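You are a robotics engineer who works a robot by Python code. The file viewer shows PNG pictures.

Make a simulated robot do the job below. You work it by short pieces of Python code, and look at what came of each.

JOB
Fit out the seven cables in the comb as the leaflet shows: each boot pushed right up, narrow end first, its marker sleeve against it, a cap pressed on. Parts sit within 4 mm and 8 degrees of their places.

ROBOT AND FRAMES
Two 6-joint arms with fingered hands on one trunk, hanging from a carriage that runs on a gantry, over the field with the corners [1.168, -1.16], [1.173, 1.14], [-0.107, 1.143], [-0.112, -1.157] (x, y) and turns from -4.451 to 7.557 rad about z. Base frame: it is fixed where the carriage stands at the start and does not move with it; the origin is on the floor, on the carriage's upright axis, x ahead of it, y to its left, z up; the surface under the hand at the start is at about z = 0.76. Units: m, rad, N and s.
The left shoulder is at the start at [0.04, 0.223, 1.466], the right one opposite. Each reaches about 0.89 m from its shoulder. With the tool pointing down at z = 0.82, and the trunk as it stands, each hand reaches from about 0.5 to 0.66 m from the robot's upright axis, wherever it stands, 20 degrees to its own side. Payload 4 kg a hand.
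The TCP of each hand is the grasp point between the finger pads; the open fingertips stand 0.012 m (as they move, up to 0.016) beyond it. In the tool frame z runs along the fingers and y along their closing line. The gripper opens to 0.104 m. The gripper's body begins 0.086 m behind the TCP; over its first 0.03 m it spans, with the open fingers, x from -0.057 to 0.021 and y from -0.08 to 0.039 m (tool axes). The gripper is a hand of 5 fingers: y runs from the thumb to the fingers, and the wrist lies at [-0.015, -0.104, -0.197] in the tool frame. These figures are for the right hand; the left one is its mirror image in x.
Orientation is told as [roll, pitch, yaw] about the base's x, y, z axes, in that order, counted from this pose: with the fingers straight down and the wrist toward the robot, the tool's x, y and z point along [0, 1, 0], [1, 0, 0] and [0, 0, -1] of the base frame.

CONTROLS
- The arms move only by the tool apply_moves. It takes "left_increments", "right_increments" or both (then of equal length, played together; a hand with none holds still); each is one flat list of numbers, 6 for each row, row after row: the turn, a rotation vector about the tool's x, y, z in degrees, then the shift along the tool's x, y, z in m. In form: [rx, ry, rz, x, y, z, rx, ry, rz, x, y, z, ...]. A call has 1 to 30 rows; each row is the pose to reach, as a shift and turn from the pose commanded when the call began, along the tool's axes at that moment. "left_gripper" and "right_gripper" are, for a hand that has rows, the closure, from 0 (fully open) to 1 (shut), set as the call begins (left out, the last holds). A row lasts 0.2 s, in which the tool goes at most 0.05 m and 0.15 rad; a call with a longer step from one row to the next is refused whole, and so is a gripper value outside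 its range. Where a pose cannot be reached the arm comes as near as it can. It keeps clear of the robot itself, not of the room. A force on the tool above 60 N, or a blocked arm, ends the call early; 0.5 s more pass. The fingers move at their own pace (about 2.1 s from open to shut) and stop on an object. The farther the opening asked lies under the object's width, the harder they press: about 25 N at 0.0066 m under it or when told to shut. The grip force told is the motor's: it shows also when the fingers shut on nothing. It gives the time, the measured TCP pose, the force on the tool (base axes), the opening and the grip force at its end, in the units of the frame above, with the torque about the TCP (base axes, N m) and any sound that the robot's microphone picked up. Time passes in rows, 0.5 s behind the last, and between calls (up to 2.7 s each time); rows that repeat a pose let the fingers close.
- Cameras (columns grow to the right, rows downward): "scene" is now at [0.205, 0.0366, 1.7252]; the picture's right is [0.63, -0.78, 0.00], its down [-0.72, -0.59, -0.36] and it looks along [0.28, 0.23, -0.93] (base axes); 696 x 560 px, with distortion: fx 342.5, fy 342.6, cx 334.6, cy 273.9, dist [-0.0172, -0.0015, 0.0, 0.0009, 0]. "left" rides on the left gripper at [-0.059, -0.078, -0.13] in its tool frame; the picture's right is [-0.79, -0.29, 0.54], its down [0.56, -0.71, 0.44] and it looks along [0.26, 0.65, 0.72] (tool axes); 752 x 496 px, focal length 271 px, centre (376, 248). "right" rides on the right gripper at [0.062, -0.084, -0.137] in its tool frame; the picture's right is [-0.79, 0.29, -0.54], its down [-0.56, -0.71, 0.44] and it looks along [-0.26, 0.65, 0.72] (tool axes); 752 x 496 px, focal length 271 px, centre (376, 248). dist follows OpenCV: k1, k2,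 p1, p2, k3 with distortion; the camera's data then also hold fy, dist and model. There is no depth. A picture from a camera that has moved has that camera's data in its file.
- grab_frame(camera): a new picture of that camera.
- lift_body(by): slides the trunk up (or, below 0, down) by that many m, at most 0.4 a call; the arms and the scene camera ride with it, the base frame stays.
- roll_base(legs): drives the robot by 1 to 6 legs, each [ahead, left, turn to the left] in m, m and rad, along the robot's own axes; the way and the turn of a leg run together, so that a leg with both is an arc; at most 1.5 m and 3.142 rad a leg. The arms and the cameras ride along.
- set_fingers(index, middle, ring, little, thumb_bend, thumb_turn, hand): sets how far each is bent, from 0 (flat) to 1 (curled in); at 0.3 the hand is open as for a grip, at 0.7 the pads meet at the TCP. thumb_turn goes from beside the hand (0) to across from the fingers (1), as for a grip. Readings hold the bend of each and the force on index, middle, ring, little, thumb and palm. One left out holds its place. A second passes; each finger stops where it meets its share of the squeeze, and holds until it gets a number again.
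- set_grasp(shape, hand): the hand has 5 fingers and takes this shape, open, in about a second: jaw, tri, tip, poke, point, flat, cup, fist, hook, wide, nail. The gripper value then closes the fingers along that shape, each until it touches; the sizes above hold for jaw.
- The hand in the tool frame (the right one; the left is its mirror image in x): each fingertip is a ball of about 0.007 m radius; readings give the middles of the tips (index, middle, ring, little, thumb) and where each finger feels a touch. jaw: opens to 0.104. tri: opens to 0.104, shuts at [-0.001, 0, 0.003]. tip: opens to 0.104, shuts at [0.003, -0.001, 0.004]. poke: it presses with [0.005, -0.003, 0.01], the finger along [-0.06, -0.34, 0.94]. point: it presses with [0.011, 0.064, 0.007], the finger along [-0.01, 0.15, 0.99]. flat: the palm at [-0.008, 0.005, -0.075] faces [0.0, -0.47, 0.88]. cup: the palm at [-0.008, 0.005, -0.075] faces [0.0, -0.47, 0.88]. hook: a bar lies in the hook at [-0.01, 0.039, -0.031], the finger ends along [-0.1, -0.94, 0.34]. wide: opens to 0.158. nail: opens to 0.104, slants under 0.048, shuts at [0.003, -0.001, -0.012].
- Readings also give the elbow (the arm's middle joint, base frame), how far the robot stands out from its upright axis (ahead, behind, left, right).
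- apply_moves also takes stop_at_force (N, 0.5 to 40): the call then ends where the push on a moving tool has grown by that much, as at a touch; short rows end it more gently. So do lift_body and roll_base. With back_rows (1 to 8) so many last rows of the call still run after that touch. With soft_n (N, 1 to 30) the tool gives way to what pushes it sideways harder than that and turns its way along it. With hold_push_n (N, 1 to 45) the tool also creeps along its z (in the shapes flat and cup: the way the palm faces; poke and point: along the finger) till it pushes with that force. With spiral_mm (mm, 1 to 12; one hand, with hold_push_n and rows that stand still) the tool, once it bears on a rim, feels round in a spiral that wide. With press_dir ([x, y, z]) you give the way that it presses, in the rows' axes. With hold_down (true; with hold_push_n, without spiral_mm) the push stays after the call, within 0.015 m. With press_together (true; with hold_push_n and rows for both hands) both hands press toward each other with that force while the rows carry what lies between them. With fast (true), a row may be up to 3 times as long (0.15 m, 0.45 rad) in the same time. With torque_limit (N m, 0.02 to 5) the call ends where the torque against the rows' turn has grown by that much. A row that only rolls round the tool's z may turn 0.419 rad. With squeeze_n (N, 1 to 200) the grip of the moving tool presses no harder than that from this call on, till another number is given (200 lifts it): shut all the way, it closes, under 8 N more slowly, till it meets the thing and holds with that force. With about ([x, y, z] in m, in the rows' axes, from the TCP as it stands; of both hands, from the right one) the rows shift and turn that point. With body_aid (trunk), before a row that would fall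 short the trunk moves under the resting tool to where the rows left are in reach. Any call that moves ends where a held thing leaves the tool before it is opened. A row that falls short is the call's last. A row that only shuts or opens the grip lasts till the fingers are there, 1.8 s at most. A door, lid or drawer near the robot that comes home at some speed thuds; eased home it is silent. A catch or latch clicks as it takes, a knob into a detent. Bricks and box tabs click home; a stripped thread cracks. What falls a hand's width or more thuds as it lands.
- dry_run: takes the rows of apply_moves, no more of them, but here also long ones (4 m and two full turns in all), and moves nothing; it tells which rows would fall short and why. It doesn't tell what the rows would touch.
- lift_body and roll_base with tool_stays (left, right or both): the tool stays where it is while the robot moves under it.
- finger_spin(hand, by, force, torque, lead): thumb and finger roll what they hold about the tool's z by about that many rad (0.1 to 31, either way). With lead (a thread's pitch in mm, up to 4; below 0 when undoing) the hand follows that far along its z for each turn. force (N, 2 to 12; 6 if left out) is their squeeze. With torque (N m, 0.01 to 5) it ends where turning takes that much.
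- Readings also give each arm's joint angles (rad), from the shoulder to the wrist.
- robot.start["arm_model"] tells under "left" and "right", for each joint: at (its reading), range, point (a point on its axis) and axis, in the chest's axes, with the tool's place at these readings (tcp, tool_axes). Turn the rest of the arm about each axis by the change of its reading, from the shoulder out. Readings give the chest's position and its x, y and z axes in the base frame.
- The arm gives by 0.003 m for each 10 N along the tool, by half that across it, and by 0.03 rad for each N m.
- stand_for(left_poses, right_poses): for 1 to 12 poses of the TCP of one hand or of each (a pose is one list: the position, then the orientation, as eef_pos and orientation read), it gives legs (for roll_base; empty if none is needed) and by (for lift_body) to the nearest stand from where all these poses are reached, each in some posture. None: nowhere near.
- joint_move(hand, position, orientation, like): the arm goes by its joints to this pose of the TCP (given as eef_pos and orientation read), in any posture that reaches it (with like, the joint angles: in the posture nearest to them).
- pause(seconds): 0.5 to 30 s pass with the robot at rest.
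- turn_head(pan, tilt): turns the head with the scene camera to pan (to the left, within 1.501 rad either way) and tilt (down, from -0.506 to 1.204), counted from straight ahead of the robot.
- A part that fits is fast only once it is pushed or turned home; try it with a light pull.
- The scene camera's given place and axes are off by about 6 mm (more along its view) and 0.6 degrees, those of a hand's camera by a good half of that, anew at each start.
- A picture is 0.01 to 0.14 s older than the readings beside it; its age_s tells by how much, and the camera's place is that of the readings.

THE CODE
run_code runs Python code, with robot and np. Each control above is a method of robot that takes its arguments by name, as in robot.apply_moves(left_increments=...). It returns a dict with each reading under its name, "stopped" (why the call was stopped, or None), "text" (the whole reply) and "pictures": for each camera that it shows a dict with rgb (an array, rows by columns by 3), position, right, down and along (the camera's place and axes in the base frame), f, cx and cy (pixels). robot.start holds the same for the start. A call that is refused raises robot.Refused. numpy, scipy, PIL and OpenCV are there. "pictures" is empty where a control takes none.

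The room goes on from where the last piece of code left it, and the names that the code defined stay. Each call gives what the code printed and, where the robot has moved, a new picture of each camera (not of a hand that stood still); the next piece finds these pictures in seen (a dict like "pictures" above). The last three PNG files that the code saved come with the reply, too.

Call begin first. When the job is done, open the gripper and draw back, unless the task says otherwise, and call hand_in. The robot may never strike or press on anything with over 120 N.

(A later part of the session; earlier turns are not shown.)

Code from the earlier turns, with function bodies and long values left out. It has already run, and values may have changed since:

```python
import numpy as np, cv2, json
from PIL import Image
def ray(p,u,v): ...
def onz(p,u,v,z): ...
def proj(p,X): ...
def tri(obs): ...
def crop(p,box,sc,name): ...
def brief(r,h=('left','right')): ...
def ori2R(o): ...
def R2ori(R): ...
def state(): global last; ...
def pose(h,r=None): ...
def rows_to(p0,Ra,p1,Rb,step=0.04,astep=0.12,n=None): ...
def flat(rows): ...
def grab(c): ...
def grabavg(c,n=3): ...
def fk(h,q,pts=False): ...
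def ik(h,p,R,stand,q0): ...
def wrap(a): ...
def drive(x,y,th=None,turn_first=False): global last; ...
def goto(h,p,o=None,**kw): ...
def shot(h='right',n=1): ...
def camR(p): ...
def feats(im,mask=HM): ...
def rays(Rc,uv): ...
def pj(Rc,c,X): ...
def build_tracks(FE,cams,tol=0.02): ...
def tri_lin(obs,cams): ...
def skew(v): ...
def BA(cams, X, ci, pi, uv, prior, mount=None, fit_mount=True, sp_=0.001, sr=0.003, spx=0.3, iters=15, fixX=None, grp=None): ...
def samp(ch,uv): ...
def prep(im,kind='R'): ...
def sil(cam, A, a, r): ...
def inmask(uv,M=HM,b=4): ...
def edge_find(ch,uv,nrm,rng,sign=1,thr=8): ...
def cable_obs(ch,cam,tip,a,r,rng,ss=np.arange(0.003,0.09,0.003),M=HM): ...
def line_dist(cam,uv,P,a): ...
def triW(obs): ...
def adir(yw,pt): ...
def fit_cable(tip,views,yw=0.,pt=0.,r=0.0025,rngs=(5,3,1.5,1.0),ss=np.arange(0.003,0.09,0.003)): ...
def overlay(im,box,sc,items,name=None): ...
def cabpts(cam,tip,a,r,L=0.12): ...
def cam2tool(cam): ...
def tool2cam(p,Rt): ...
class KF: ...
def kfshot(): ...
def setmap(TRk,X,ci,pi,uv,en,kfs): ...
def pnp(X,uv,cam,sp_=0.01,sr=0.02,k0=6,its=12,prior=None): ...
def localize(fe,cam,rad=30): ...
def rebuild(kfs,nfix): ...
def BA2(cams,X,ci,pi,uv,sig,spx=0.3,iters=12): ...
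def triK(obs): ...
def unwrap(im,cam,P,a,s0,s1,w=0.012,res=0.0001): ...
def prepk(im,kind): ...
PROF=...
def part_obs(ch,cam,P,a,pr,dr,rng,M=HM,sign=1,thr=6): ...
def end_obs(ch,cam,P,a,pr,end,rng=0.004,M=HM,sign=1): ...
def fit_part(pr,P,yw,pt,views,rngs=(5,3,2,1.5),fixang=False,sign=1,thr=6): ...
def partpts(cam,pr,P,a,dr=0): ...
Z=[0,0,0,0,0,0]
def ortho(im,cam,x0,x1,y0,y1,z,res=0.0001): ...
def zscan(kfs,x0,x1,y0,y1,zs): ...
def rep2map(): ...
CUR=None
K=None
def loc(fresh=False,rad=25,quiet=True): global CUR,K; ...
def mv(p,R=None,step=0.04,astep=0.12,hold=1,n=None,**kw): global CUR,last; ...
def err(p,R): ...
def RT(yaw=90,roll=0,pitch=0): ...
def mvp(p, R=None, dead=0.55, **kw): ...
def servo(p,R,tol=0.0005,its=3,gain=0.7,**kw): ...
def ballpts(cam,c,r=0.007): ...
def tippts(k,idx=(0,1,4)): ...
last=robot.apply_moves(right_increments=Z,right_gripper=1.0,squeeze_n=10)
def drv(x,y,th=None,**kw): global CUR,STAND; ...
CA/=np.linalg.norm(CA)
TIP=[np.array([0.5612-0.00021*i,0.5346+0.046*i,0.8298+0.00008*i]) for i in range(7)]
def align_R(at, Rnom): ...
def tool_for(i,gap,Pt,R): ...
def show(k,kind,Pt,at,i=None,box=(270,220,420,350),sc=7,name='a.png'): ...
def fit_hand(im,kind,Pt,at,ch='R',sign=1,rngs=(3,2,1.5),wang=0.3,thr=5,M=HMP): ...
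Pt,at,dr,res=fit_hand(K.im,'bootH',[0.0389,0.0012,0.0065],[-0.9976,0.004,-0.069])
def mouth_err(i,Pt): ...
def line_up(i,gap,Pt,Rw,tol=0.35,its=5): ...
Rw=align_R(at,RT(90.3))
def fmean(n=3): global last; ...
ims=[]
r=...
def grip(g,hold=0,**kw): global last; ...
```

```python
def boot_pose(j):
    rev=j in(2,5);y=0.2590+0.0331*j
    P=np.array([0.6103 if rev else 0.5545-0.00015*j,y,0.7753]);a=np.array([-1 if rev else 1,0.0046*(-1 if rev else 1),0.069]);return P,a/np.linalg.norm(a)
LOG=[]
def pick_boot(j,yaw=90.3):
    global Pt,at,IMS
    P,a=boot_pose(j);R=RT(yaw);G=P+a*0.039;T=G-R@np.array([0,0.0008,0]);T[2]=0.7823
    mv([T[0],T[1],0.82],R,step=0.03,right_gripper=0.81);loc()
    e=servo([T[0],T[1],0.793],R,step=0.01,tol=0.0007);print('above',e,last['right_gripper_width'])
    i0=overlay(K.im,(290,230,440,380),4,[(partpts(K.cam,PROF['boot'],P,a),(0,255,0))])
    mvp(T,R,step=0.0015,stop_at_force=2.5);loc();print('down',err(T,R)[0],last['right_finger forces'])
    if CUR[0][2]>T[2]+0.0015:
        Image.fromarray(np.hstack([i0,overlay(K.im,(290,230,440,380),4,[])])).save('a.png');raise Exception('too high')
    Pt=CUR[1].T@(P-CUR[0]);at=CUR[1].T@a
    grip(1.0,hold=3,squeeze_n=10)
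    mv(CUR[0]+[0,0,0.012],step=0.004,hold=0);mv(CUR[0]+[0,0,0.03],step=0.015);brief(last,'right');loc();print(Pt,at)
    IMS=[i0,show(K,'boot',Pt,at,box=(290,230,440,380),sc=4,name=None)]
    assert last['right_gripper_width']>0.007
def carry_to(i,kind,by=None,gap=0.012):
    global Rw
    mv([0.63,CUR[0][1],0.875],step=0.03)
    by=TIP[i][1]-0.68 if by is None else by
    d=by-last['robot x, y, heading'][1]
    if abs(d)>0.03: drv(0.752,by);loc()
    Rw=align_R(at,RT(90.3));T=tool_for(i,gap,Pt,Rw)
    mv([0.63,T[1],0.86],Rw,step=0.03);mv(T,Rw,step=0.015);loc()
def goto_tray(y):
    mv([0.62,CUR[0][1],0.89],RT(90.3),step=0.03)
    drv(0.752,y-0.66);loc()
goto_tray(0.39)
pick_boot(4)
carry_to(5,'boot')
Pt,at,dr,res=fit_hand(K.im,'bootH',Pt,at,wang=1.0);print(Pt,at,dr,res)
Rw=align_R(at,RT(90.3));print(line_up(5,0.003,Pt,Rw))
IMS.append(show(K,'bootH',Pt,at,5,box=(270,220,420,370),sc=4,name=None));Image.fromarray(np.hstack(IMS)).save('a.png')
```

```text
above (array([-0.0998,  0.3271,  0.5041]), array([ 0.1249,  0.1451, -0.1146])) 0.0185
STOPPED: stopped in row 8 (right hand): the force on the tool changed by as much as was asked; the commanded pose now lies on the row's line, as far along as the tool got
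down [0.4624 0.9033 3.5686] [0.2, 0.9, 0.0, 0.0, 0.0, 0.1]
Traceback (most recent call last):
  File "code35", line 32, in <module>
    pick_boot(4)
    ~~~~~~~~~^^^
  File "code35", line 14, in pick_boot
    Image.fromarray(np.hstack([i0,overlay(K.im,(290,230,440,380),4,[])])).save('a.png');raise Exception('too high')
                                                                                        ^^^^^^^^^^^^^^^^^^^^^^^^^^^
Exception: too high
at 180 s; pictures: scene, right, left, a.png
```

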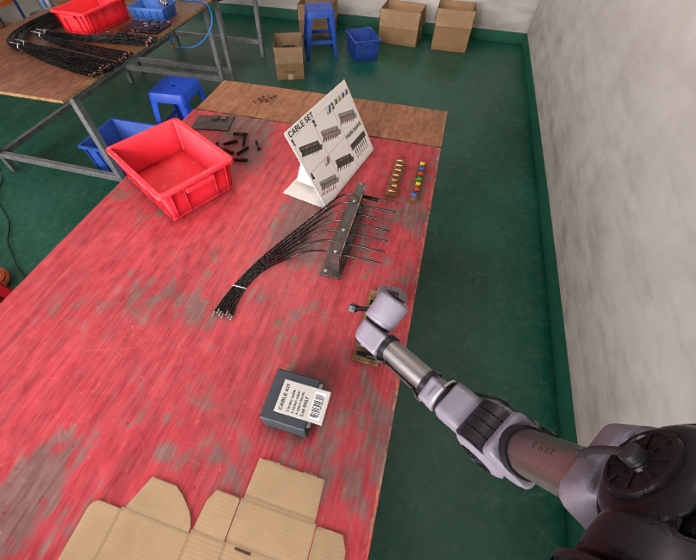

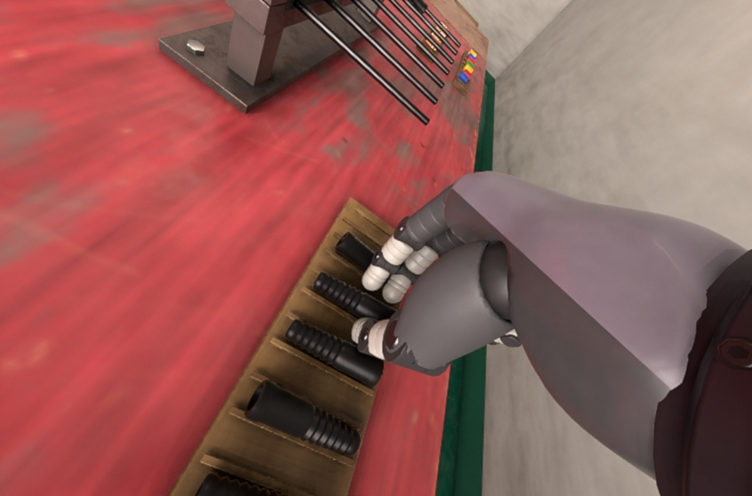

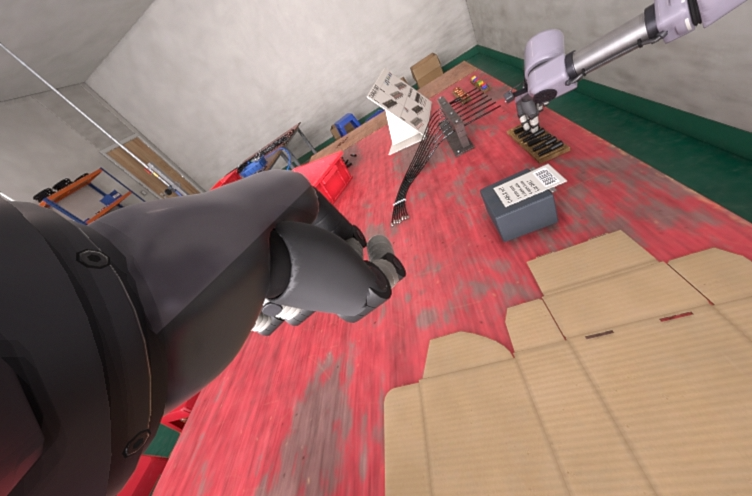

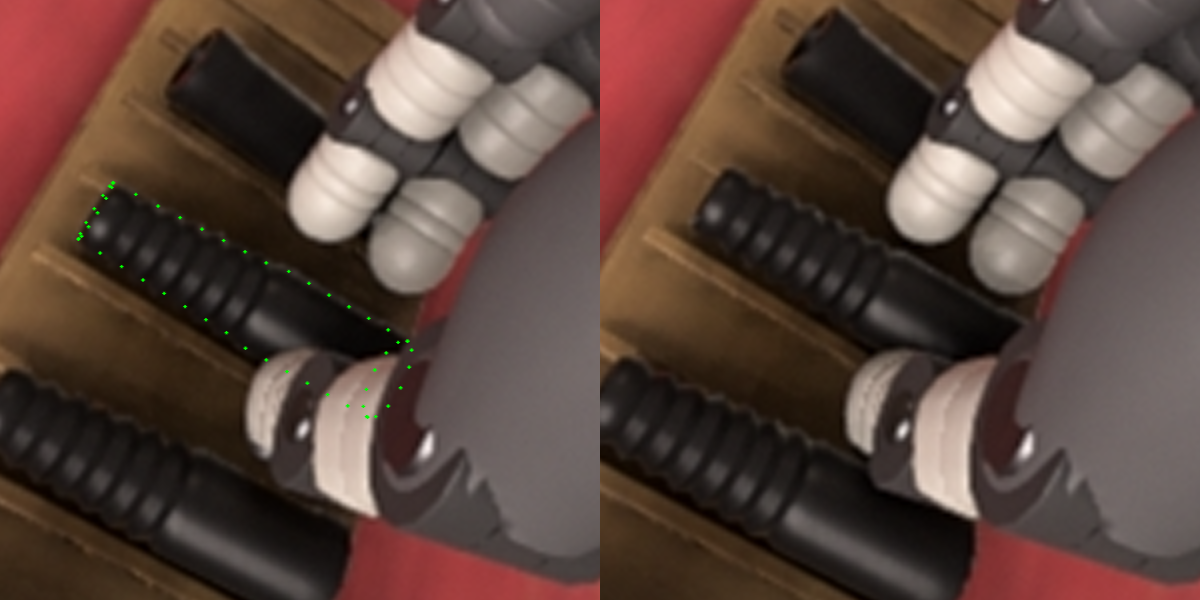

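```python
print([ (k,v) for k,v in last.items() if k.startswith('right') and ('touch' in k or 'fingertips' in k)], list(last.keys()))
P,a=boot_pose(4);R=RT(90.3);G=P+a*0.039;T=G-R@np.array([0,0.0015,0]);T[2]=0.7823
mvp([T[0],T[1],0.787],R);loc();print(err(T,R)[0],last['right_finger forces'])
mvp(T,R,step=0.001,stop_at_force=2.5);loc();print('down',err(T,R)[0],last['right_finger forces'],[ (k,v) for k,v in last.items() if k.startswith('right') and ('touch' in k or 'fingertips' in k)])
overlay(K.im,(290,230,440,380),4,[(partpts(K.cam,PROF['boot'],P,a),(0,255,0))],'a.png');
```

```text
[('right_fingertips', [[0.0068, 0.0171, 0.0034], [-0.0094, 0.0178, 0.0035], [-0.0265, -0.0082, -0.0553], [-0.0427, -0.0102, -0.0619], [-0.0004, -0.0175, 0.0034]]), ('right_touch', [None, [-0.0085, 0.0268, 0.0049], None, None, None])] ['stopped', 'text', 'time_s', 'left_eef_pos', 'left_orientation', 'left_ft_force', 'left_moment', 'left_gripper_width', 'left_grip_force', 'left_shape', 'left_bend', 'left_finger forces', 'left_fingertips', 'left_joint angles', 'left_elbow', 'right_eef_pos', 'right_orientation', 'right_ft_force', 'right_moment', 'right_gripper_width', 'right_grip_force', 'right_shape', 'right_bend', 'right_finger forces', 'right_fingertips', 'right_touch', 'right_joint angles', 'right_elbow', "right joints allow a turn about the tool's z of", 'trunk travel left (down, up)', 'robot x, y, heading', 'stands out', 'chest position', 'chest axes', 'head pan, tilt', 'stopped in row 8 (right hand)', 'pictures']
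[-0.0868 -0.9753  4.9633] [0.1, 0.0, 0.0, 0.0, 0.0, 0.0]
STOPPED: stopped in row 6 (right hand): the force on the tool changed by as much as was asked; the commanded pose now lies on the row's line, as far along as the tool got
down [-0.0089 -0.2268  2.3357] [0.0, 1.3, 0.1, 0.0, 0.1, 0.1] [('right_fingertips', [[0.0068, 0.0171, 0.0034], [-0.0106, 0.0155, 0.0035], [-0.0265, -0.0082, -0.0553], [-0.0427, -0.0102, -0.0619], [-0.0004, -0.0175, 0.0034]]), ('right_touch', [None, [-0.0095, 0.0288, 0.0041], None, None, None])]
at 182 s; pictures: scene, a.png
```

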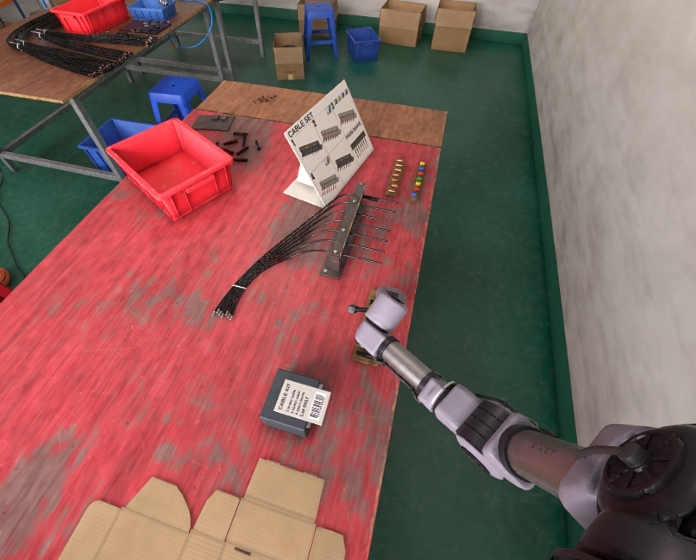

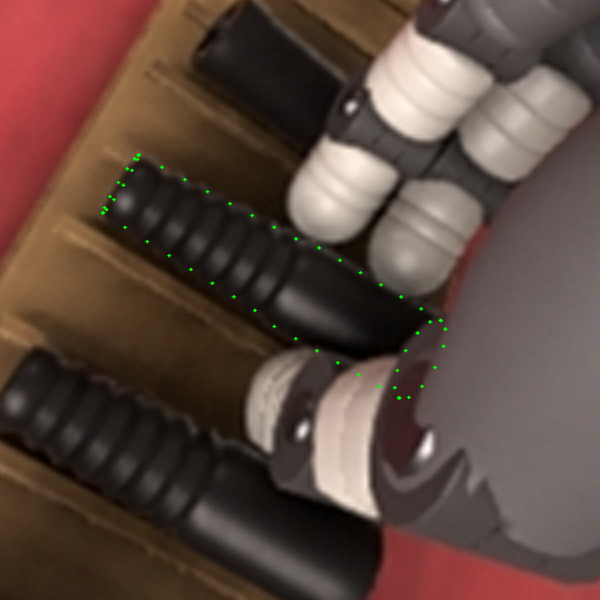

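```python
def touch(): return last.get('right_touch')
grip(0.85,hold=2);print(last['right_gripper_width'],last['right_finger forces'],touch())
T=G-R@np.array([0,0.001,0]);T[2]=0.7823
mvp(T,R,step=0.001,stop_at_force=2.5);loc();print('down',err(T,R)[0],last['right_gripper_width'],last['right_finger forces'],touch())
overlay(K.im,(290,230,440,380),4,[(partpts(K.cam,PROF['boot'],P,a),(0,255,0))],'a.png');
```

```text
0.014 [0.1, 0.1, 0.0, 0.0, 0.0, 0.1] None
STOPPED: stopped in row 4 (right hand): the force on the tool changed by as much as was asked; the commanded pose now lies on the row's line, as far along as the tool got
down [0.0022 0.7654 1.581 ] 0.0151 [0.0, 1.5, 0.0, 0.0, 0.1, 0.0] [None, [-0.0097, 0.0312, 0.0028], None, None, None]
at 184 s; pictures: scene, right, a.png
```

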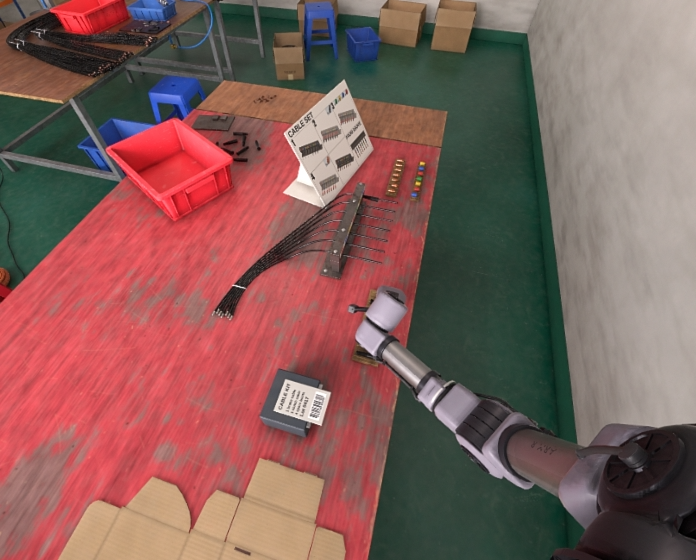

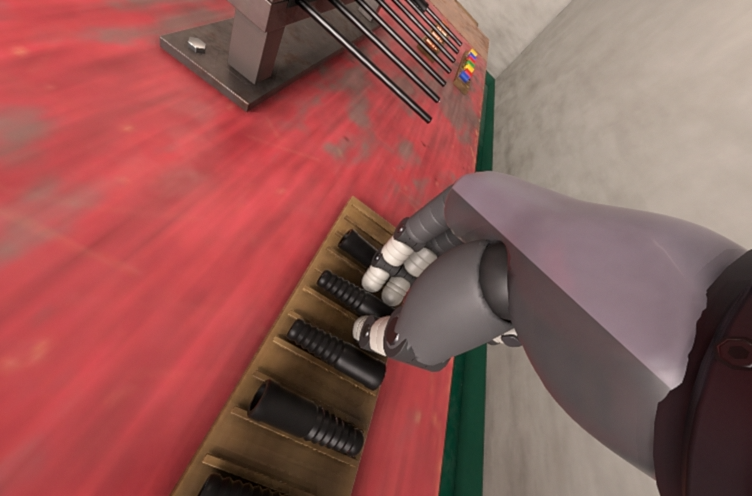

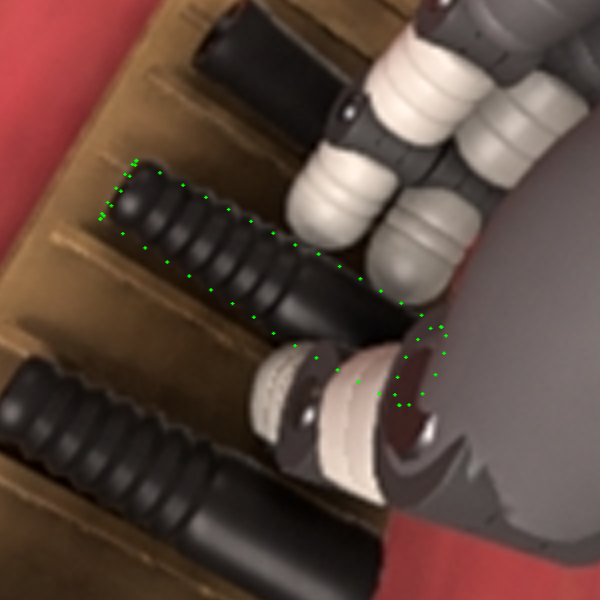

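```python
Pt=CUR[1].T@(P-CUR[0]);at=CUR[1].T@a
grip(1.0,hold=3,squeeze_n=10);brief(last,'right');print(touch())
i0=show(K,'boot',Pt,at,box=(290,230,440,380),sc=4,name=None)
loc();i1=show(K,'boot',Pt,at,box=(290,230,440,380),sc=4,name=None)
mv(CUR[0]+[0,0,0.012],step=0.004,hold=3);brief(last,'right');loc();print(Pt,at,touch())
Image.fromarray(np.hstack([i0,i1,show(K,'boot',Pt,at,box=(290,230,440,380),sc=4,name=None)])).save('a.png')
```

```text
t=186.2 stopped=None base=[0.7639, -0.2668, 2.603] chestz=1.3747
 right: pos=[0.5913, 0.3906, 0.7857] ori=[0.002, -0.003, 1.575] F=[-0.2, -1.0, 1.8] M=[0.0, 0.01, 0.01] w=0.0084 g=10.4 ff=[4.6, 5.1, 0.1, 0.0, 10.0, 0.1]
[[0.0066, 0.0068, 0.0048], [-0.0104, 0.007, 0.0043], None, None, [-0.0011, -0.0083, 0.0052]]
t=187.7 stopped=None base=[0.7639, -0.2668, 2.603] chestz=1.3747
 right: pos=[0.5909, 0.3914, 0.7956] ori=[0.002, -0.001, 1.575] F=[0.8, 0.5, 0.4] M=[0.0, -0.03, 0.0] w=0.0083 g=9.3 ff=[4.5, 4.7, 0.0, 0.0, 9.2, 0.1]
[0.0389 0.0001 0.0087] [-0.9975  0.0019 -0.071 ] [[0.0069, 0.0075, 0.0055], [-0.0104, 0.0069, 0.0046], None, None, [-0.0008, -0.0077, 0.0051]]
at 188 s; pictures: scene, right, a.png
```

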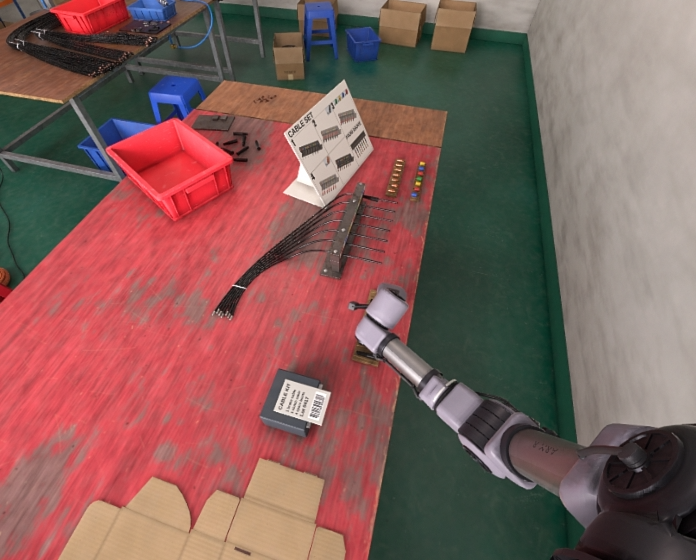

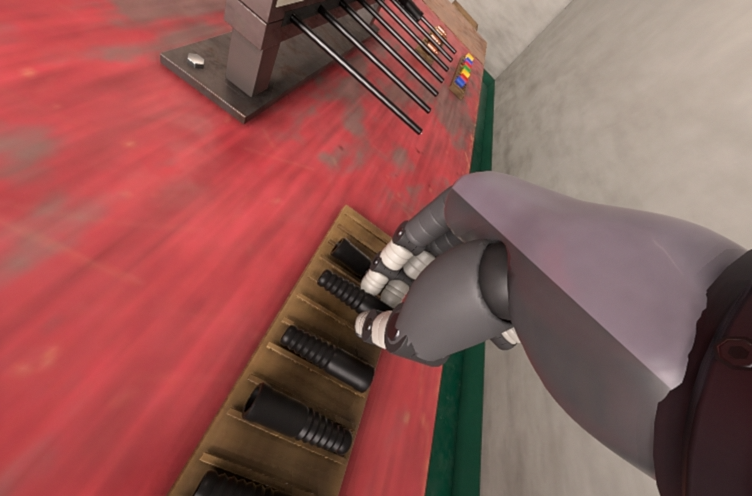

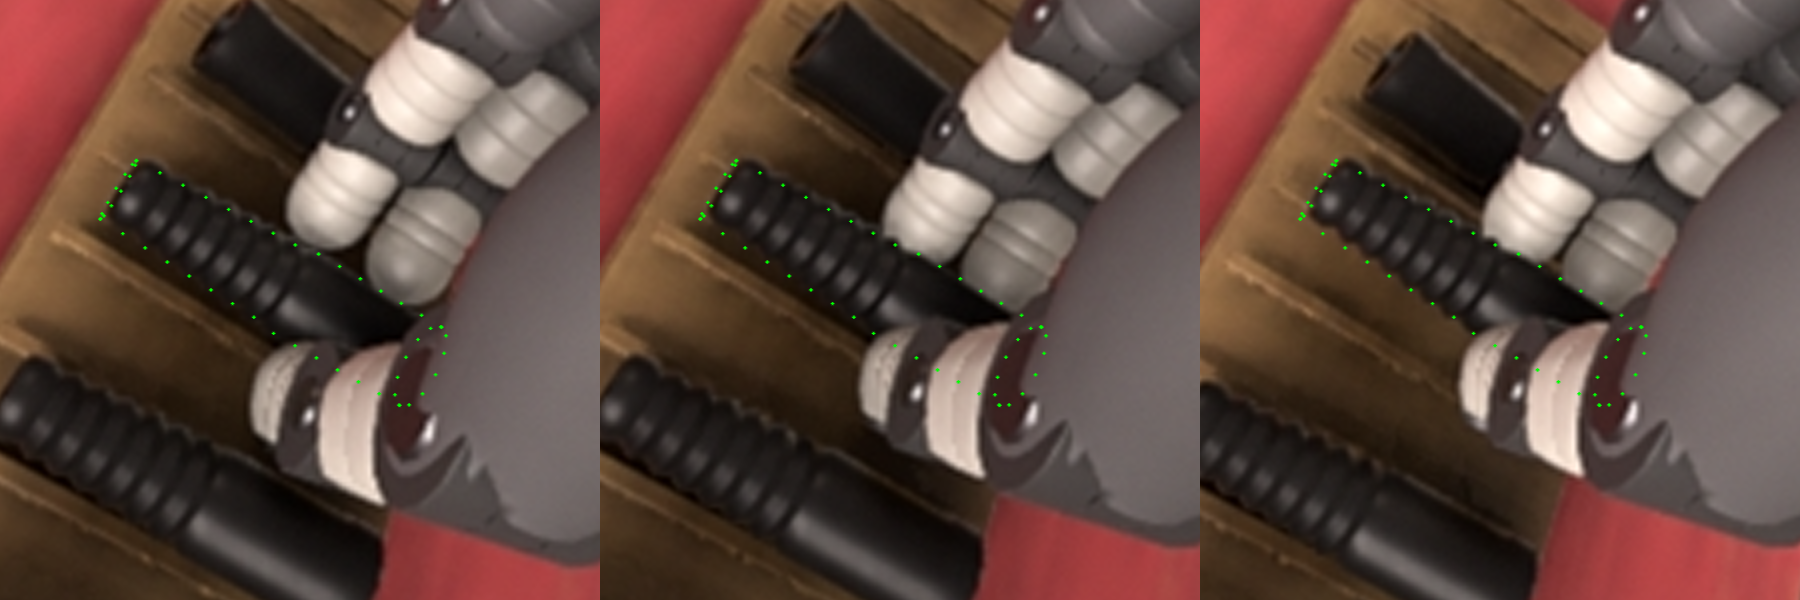

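```python
i0=show(K,'boot',Pt,at,box=(290,230,440,380),sc=4,name=None)
for _ in range(2):
    last=robot.pause(seconds=5);print(last['right_gripper_width'],last['right_finger forces'],touch())
loc();Image.fromarray(np.hstack([i0,show(K,'boot',Pt,at,box=(290,230,440,380),sc=4,name=None)])).save('a.png')
```

```text
0.0088 [5.0, 4.5, 0.1, 0.0, 9.7, 0.0] [[0.0066, 0.0066, 0.0057], [-0.0096, 0.0068, 0.0047], None, None, [-0.0009, -0.0086, 0.0049]]
0.0089 [5.0, 5.0, 0.0, 0.0, 9.9, 0.0] [[0.0057, 0.0073, 0.005], [-0.0102, 0.0073, 0.005], None, None, [-0.0013, -0.0093, 0.0046]]
at 198 s; pictures: scene, a.png
```

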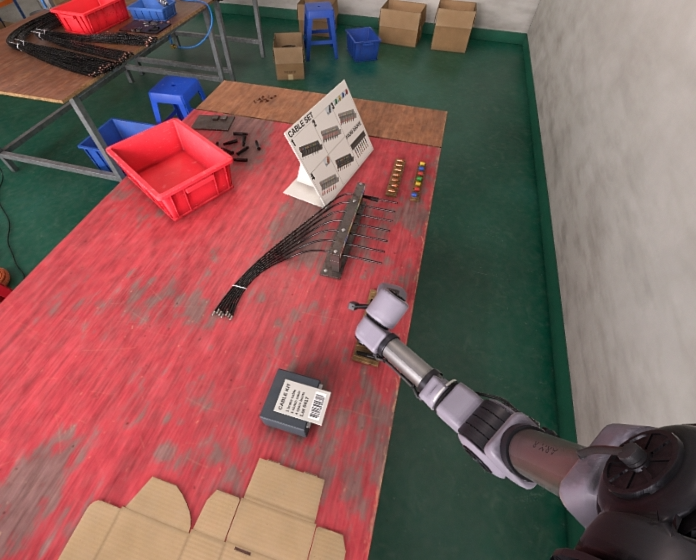

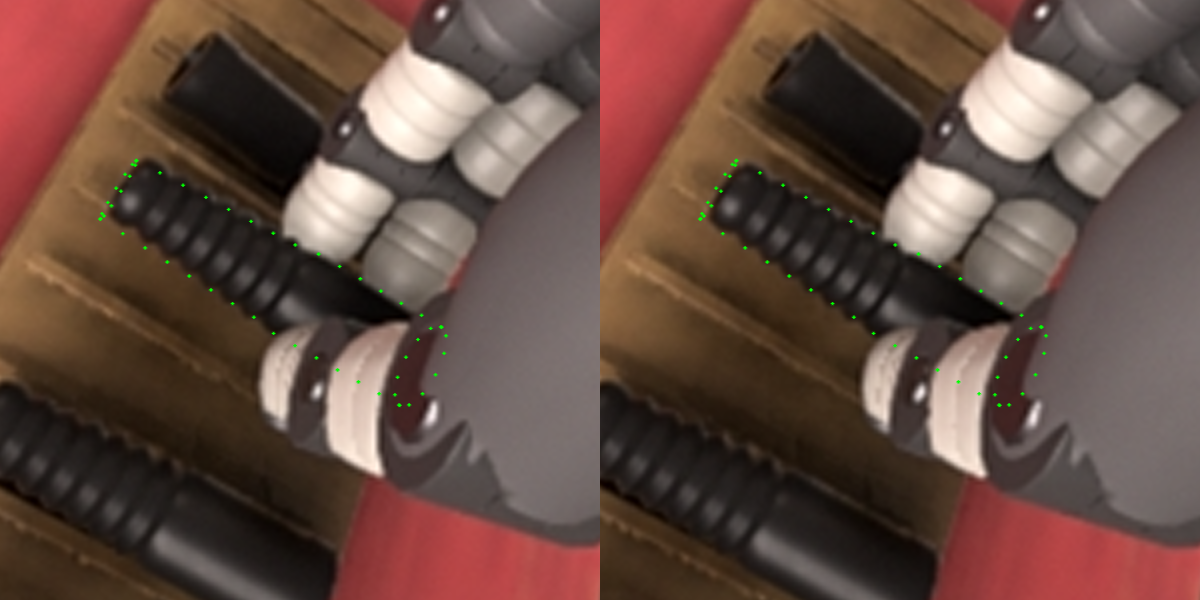

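```python
def enter(i,kind,depth=0.009,f=2.5):
    global IMS
    e=line_up(i,0.003,Pt,Rw);IMS=[show(K,kind,Pt,at,i,box=(270,220,420,370),sc=4,name=None)]
    r=mv(tool_for(i,-depth,Pt,CUR[1])*[1,0,0]+(CUR[0]-CA*(depth+0.003))*[0,1,1],step=0.001,stop_at_force=f);loc()
    print('lined',e,'in',mouth_err(i,Pt),last['right_ft_force'])
    IMS.append(show(K,kind,Pt,at,i,box=(270,220,420,370),sc=4,name=None));Image.fromarray(np.hstack(IMS)).save('a.png')
    return not r['stopped']
mv(CUR[0]+[0,0,0.03],step=0.015)
carry_to(5,'boot')
Pt,at,dr,res=fit_hand(K.im,'bootH',Pt,at,wang=1.0);print(Pt,at,dr,res)
Rw=align_R(at,RT(90.3));enter(5,'bootH')
```

```text
[0.0384 0.0011 0.0081] [-0.9982 -0.0326 -0.0513] 8.889805903599489e-05 0.38363896969378836
lined (array([ 2.8064, -0.0064, -0.3482]), 2) in [-8.0306  0.0626 -0.4481] [-0.6, 0.3, -0.4]
at 209 s; pictures: scene, right, left, a.png
```

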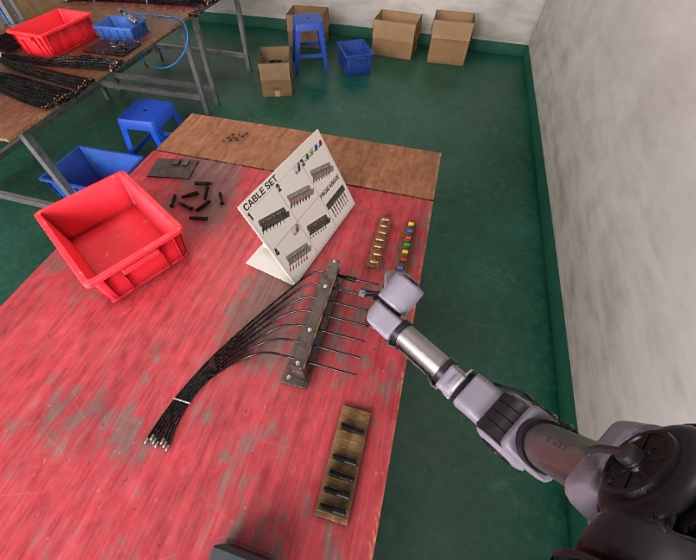

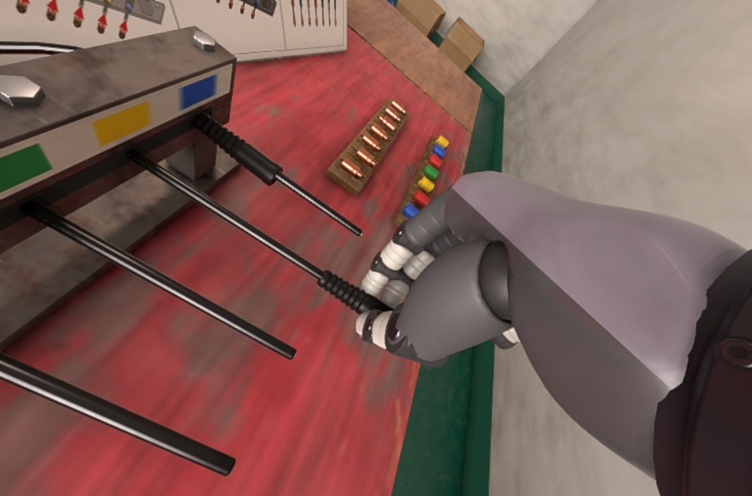

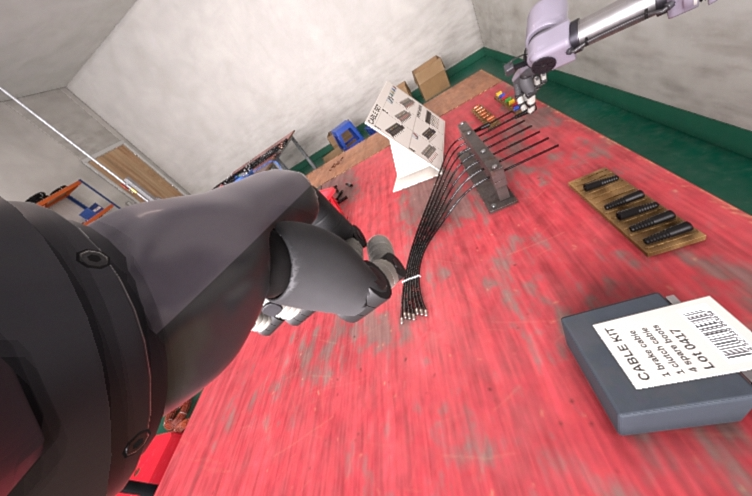

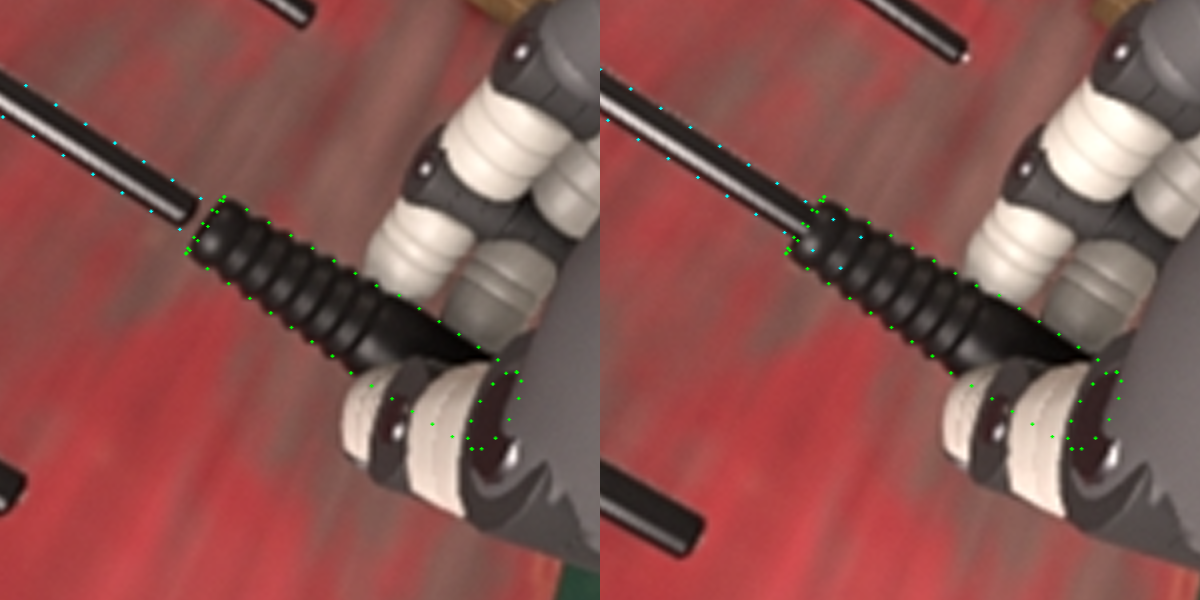

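```python
def slide(i,stages,end,f=4,fe=3.5):
    for g in stages:
        d=abs(mouth_err(i,Pt)[0]/1e3-g)
        r=mv(tool_for(i,g,Pt,CUR[1]),step=max(0.003,d/28),stop_at_force=f);loc();print(' at',mouth_err(i,Pt),last['right_ft_force'])
        if r['stopped']: raise Exception('stopped early')
    r=mv(tool_for(i,end-0.006,Pt,CUR[1]),step=0.001,stop_at_force=fe);loc();e=mouth_err(i,Pt);print(' end',e,last['right_ft_force'])
    assert r['stopped'] and abs(e[0]/1e3-end)<0.002
def release(g=0.78):
    grip(g,hold=1);print(' open',last['right_gripper_width'],last['right_finger forces'])
    mv(CUR[0]+[0,0,0.016],step=0.004,hold=0,stop_at_force=4);assert not last['stopped']
    mv(CUR[0]+[0.01,0,0.035],step=0.02)
def pick_boot(j,yaw=90.3):
    global Pt,at,IMS
    P,a=boot_pose(j);R=RT(yaw);G=P+a*0.0395;T=G-R@np.array([0,0.001,0]);T[2]=0.7823
    mv([T[0],T[1],0.82],R,step=0.03,right_gripper=0.81);loc()
    e=servo([T[0],T[1],0.793],R,step=0.01,tol=0.0007);print('above',e,last['right_gripper_width'])
    i0=overlay(K.im,(290,230,440,380),4,[(partpts(K.cam,PROF['boot'],P,a),(0,255,0))])
    mvp(T,R,step=0.0015,stop_at_force=2.5);loc();print('down',err(T,R)[0],last['right_finger forces'],touch())
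    if CUR[0][2]>T[2]+0.0015:
        grip(0.85,hold=2)
        mvp(T,R,step=0.001,stop_at_force=2.5);loc();print('down',err(T,R)[0],last['right_finger forces'],touch())
    if CUR[0][2]>T[2]+0.002:
        Image.fromarray(np.hstack([i0,overlay(K.im,(290,230,440,380),4,[])])).save('b.png');raise Exception('too high')
    Pt=CUR[1].T@(P-CUR[0]);at=CUR[1].T@a
    grip(1.0,hold=3,squeeze_n=10)
    mv(CUR[0]+[0,0,0.012],step=0.004,hold=0);mv(CUR[0]+[0,0,0.03],step=0.015);brief(last,'right');loc();print(Pt,at,touch())
    Image.fromarray(np.hstack([i0,show(K,'boot',Pt,at,box=(290,230,440,380),sc=4,name=None)])).save('b.png')
    assert last['right_gripper_width']>0.007
def boot_on(i):
    global Pt,at,Rw
    carry_to(i,'boot')
    Pt,at,dr,res=fit_hand(K.im,'bootH',Pt,at,wang=1.0);print('fit',Pt,at,dr,res)
    Rw=align_R(at,RT(90.3));return enter(i,'bootH')
slide(5,(-0.04,-0.08,-0.115),-0.125);release()
goto_tray(0.358);pick_boot(3);boot_on(4)
```

```text
STOPPED: stopped in row 11 (right hand): the force on the tool changed by as much as was asked; the commanded pose now lies on the row's line, as far along as the tool got
 at [-32.8522  -0.3434   0.1991] [0.8, 0.1, 0.1]
Traceback (most recent call last):
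  File "code41", line 35, in <module>
    slide(5,(-0.04,-0.08,-0.115),-0.125);release()
    ~~~~~^^^^^^^^^^^^^^^^^^^^^^^^^^^^^^^
  File "code41", line 6, in slide
    if r['stopped']: raise Exception('stopped early')
                     ^^^^^^^^^^^^^^^^^^^^^^^^^^^^^^^^
Exception: stopped early
at 211 s; pictures: scene, right
```

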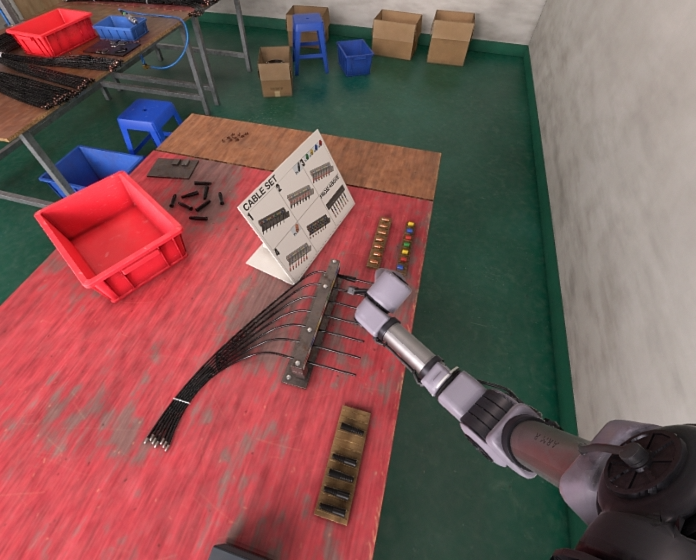

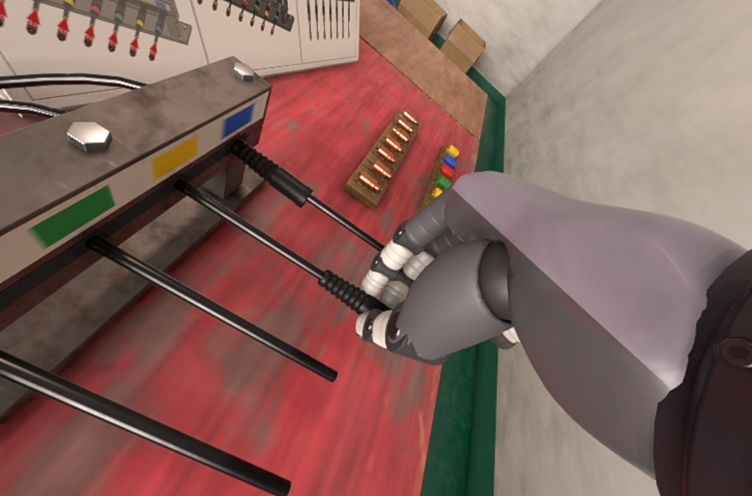

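```python
i0=show(K,'bootH',Pt,at,5,box=(240,200,420,370),sc=4,name=None)
print(fit_hand(K.im,'bootH',Pt,at,wang=1.0),last['right_finger forces'],touch(),fmean())
r=mv(tool_for(5,-0.045,Pt,CUR[1]),step=0.001,stop_at_force=3);loc();print(mouth_err(5,Pt),last['right_ft_force'],last['right_moment'])
Image.fromarray(np.hstack([i0,show(K,'bootH',Pt,at,5,box=(240,200,420,370),sc=4,name=None)])).save('a.png')
```

```text
(array([0.0381, 0.0013, 0.0079]), array([-0.9979, -0.05  , -0.0411]), np.float64(7.66230554004023e-05), np.float64(0.3130005023995495)) [5.3, 4.3, 0.1, 0.0, 9.0, 0.0] [[0.0069, 0.0069, 0.0048], [-0.0103, 0.0071, 0.006], None, None, [-0.0002, -0.008, 0.0045]] [0.1 0.7 0.7]
STOPPED: stopped in row 4 (right hand): the force on the tool changed by as much as was asked; the commanded pose now lies on the row's line, as far along as the tool got
[-34.0191  -0.2098  -0.0503] [1.3, -0.1, 1.9] [0.01, -0.01, 0.02]
at 214 s; pictures: scene, a.png
```

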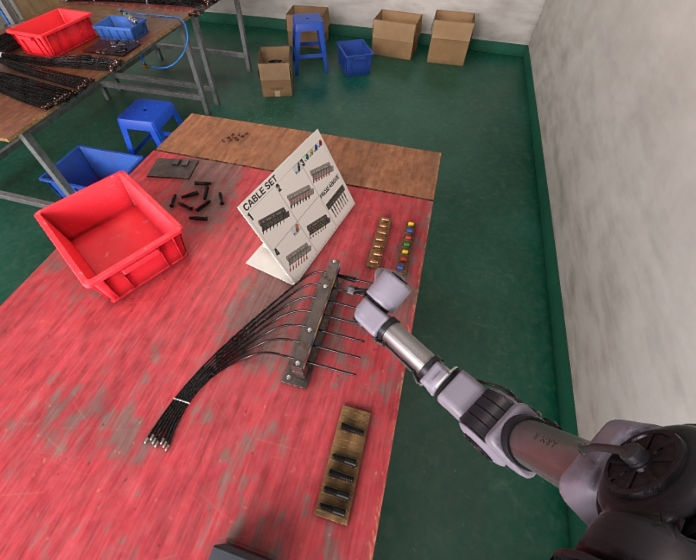

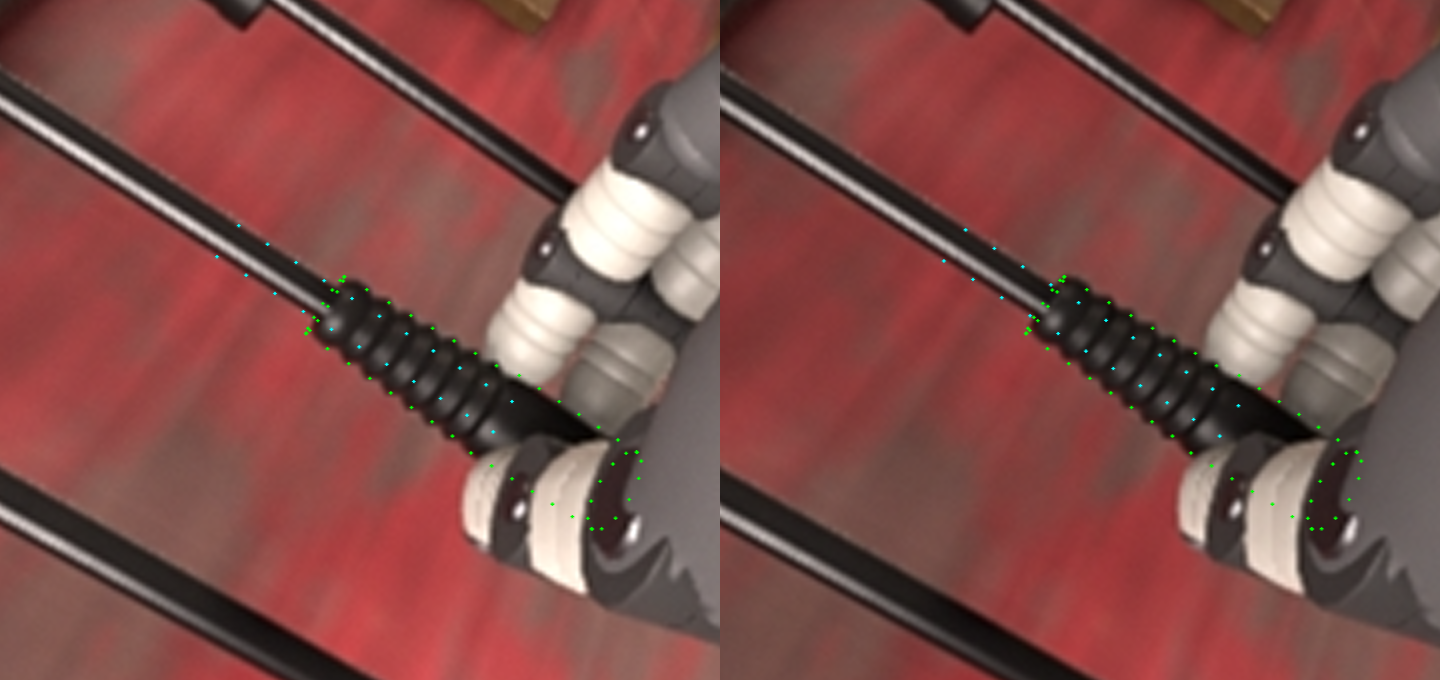

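```python
def fmean(t=4):
    global last
    last=robot.pause(seconds=t);return np.array(last['right_ft_force']),np.array(last['right_moment'])
print(fmean(),fmean())
mv(CUR[0]+CA*0.005,step=0.002);print(fmean())
at2=np.array([-1,-0.010,-0.018]);at2/=np.linalg.norm(at2)
Rw=align_R(at2,RT(90.3));mv(tool_for(5,-0.029,Pt,Rw),Rw,n=4);loc();print(mouth_err(5,Pt),fmean())
i0=show(K,'bootH',Pt,at2,5,box=(240,200,420,370),sc=4,name=None)
r=mv(tool_for(5,-0.045,Pt,CUR[1]),step=0.001,stop_at_force=3);loc();print(mouth_err(5,Pt),fmean())
Image.fromarray(np.hstack([i0,show(K,'bootH',Pt,at2,5,box=(240,200,420,370),sc=4,name=None)])).save('a.png')
```

```text
(array([ 0.6, -1.6,  1.2]), array([0.  , 0.01, 0.  ])) (array([ 1.2, -0.4,  0.2]), array([ 0.02,  0.01, -0.04]))
(array([-2.1, -1.8,  2.8]), array([0.03, 0.02, 0.01]))
[-29.6914  -0.2271  -0.2544] (array([-0.3,  0. ,  0.1]), array([-0.01, -0.01,  0.02]))
[-44.7133   0.1519   0.2524] (array([-0.4,  0.6, -0.1]), array([0.01, 0.  , 0.02]))
at 240 s; pictures: scene, right, a.png
```

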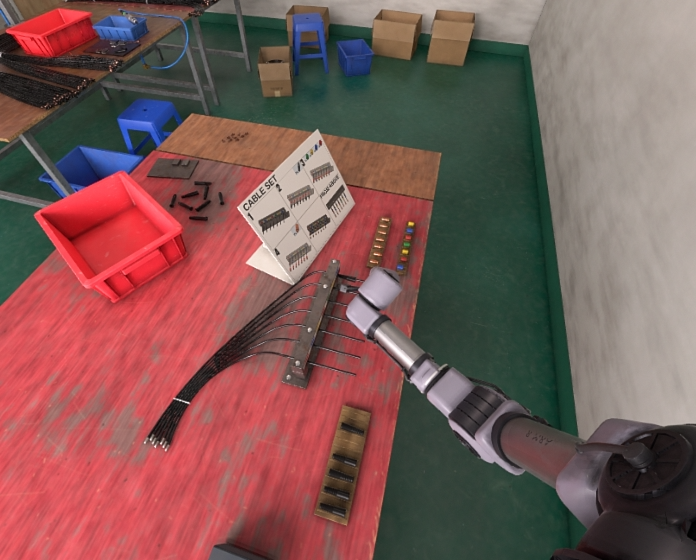

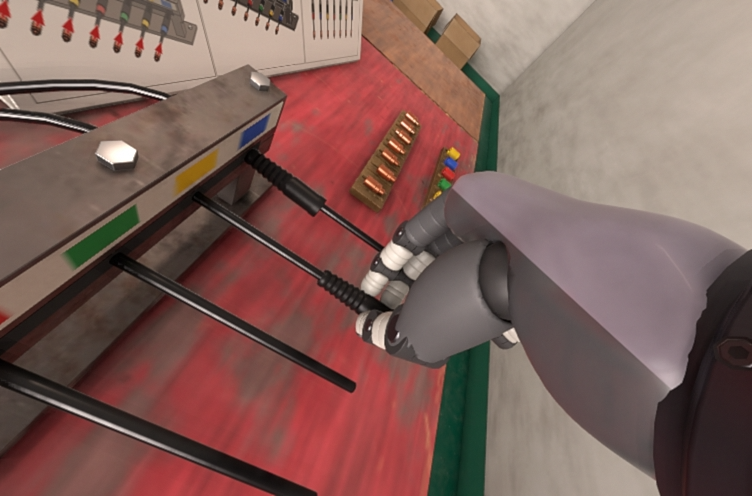

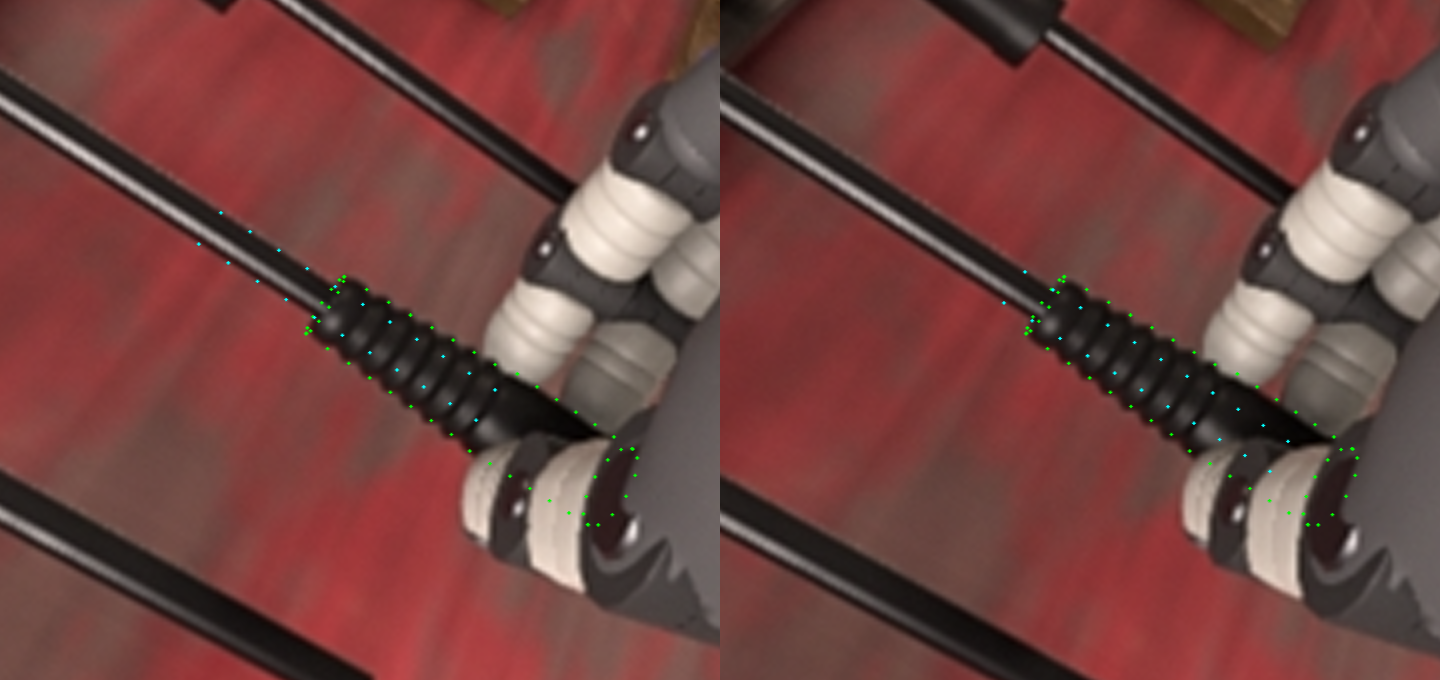

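```python
at=at2
def boot_on(i):
    global Pt,at,Rw
    G=Pt+at*0.039;at=np.array([-1,-0.012,-0.02]);at/=np.linalg.norm(at);G[1]=0.0002;G[2]+=0.0003;Pt=G-at*0.039
    carry_to(i,'boot')
    Pt,at,dr,res=fit_hand(K.im,'bootH',Pt,at,wang=1.5);print('fit',Pt,at,dr,res)
    Rw=align_R(at,RT(90.3));return enter(i,'bootH')
slide(5,(-0.08,-0.115),-0.125);release()
goto_tray(0.358);pick_boot(3);boot_on(4)
```

```text
at [-80.1766   0.0154  -0.1359] [0.8, 0.4, 0.1]
 at [-114.0243   -0.5924    0.6278] [0.2, -0.7, 0.2]
STOPPED: stopped in row 13 (right hand): the force on the tool changed by as much as was asked; the commanded pose now lies on the row's line, as far along as the tool got
 end [-124.3197    0.4993    0.5006] [1.4, -0.3, 1.3]
 open 0.0251 [0.0, 0.1, 0.0, 0.1, 0.0, 0.0]
above (array([-0.1979,  0.2296,  0.6067]), array([ 0.1798,  0.1982, -0.1394])) 0.0204
down [-0.4051  0.2665 -0.6251] [0.0, 0.0, 0.1, 0.0, 0.1, 0.0] None
t=265.2 stopped=None base=[0.7477, -0.3001, 2.6] chestz=1.375
 right: pos=[0.5902, 0.3561, 0.8236] ori=[0.004, -0.003, 1.574] F=[0.5, -0.3, -0.4] M=[0.03, -0.02, 0.0] w=0.012 g=10.1 ff=[4.3, 4.3, 0.0, 0.0, 8.7, 0.0]
[0.039  0.0006 0.0065] [-0.9974  0.0021 -0.0716] [[0.0064, 0.0071, 0.0039], [-0.0106, 0.007, 0.0028], None, None, [-0.0005, -0.0076, 0.0033]]
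fit [0.0386 0.0001 0.0051] [-0.9997 -0.0054 -0.0239] 5.9544813043414716e-05 0.30784000657793525
lined (array([ 3.4857, -0.3816, -0.2609]), 4) in [-9.7267  0.1731 -0.3282] [0.9, -1.4, 0.6]
at 278 s; pictures: scene, right, left, b.png, a.png
```

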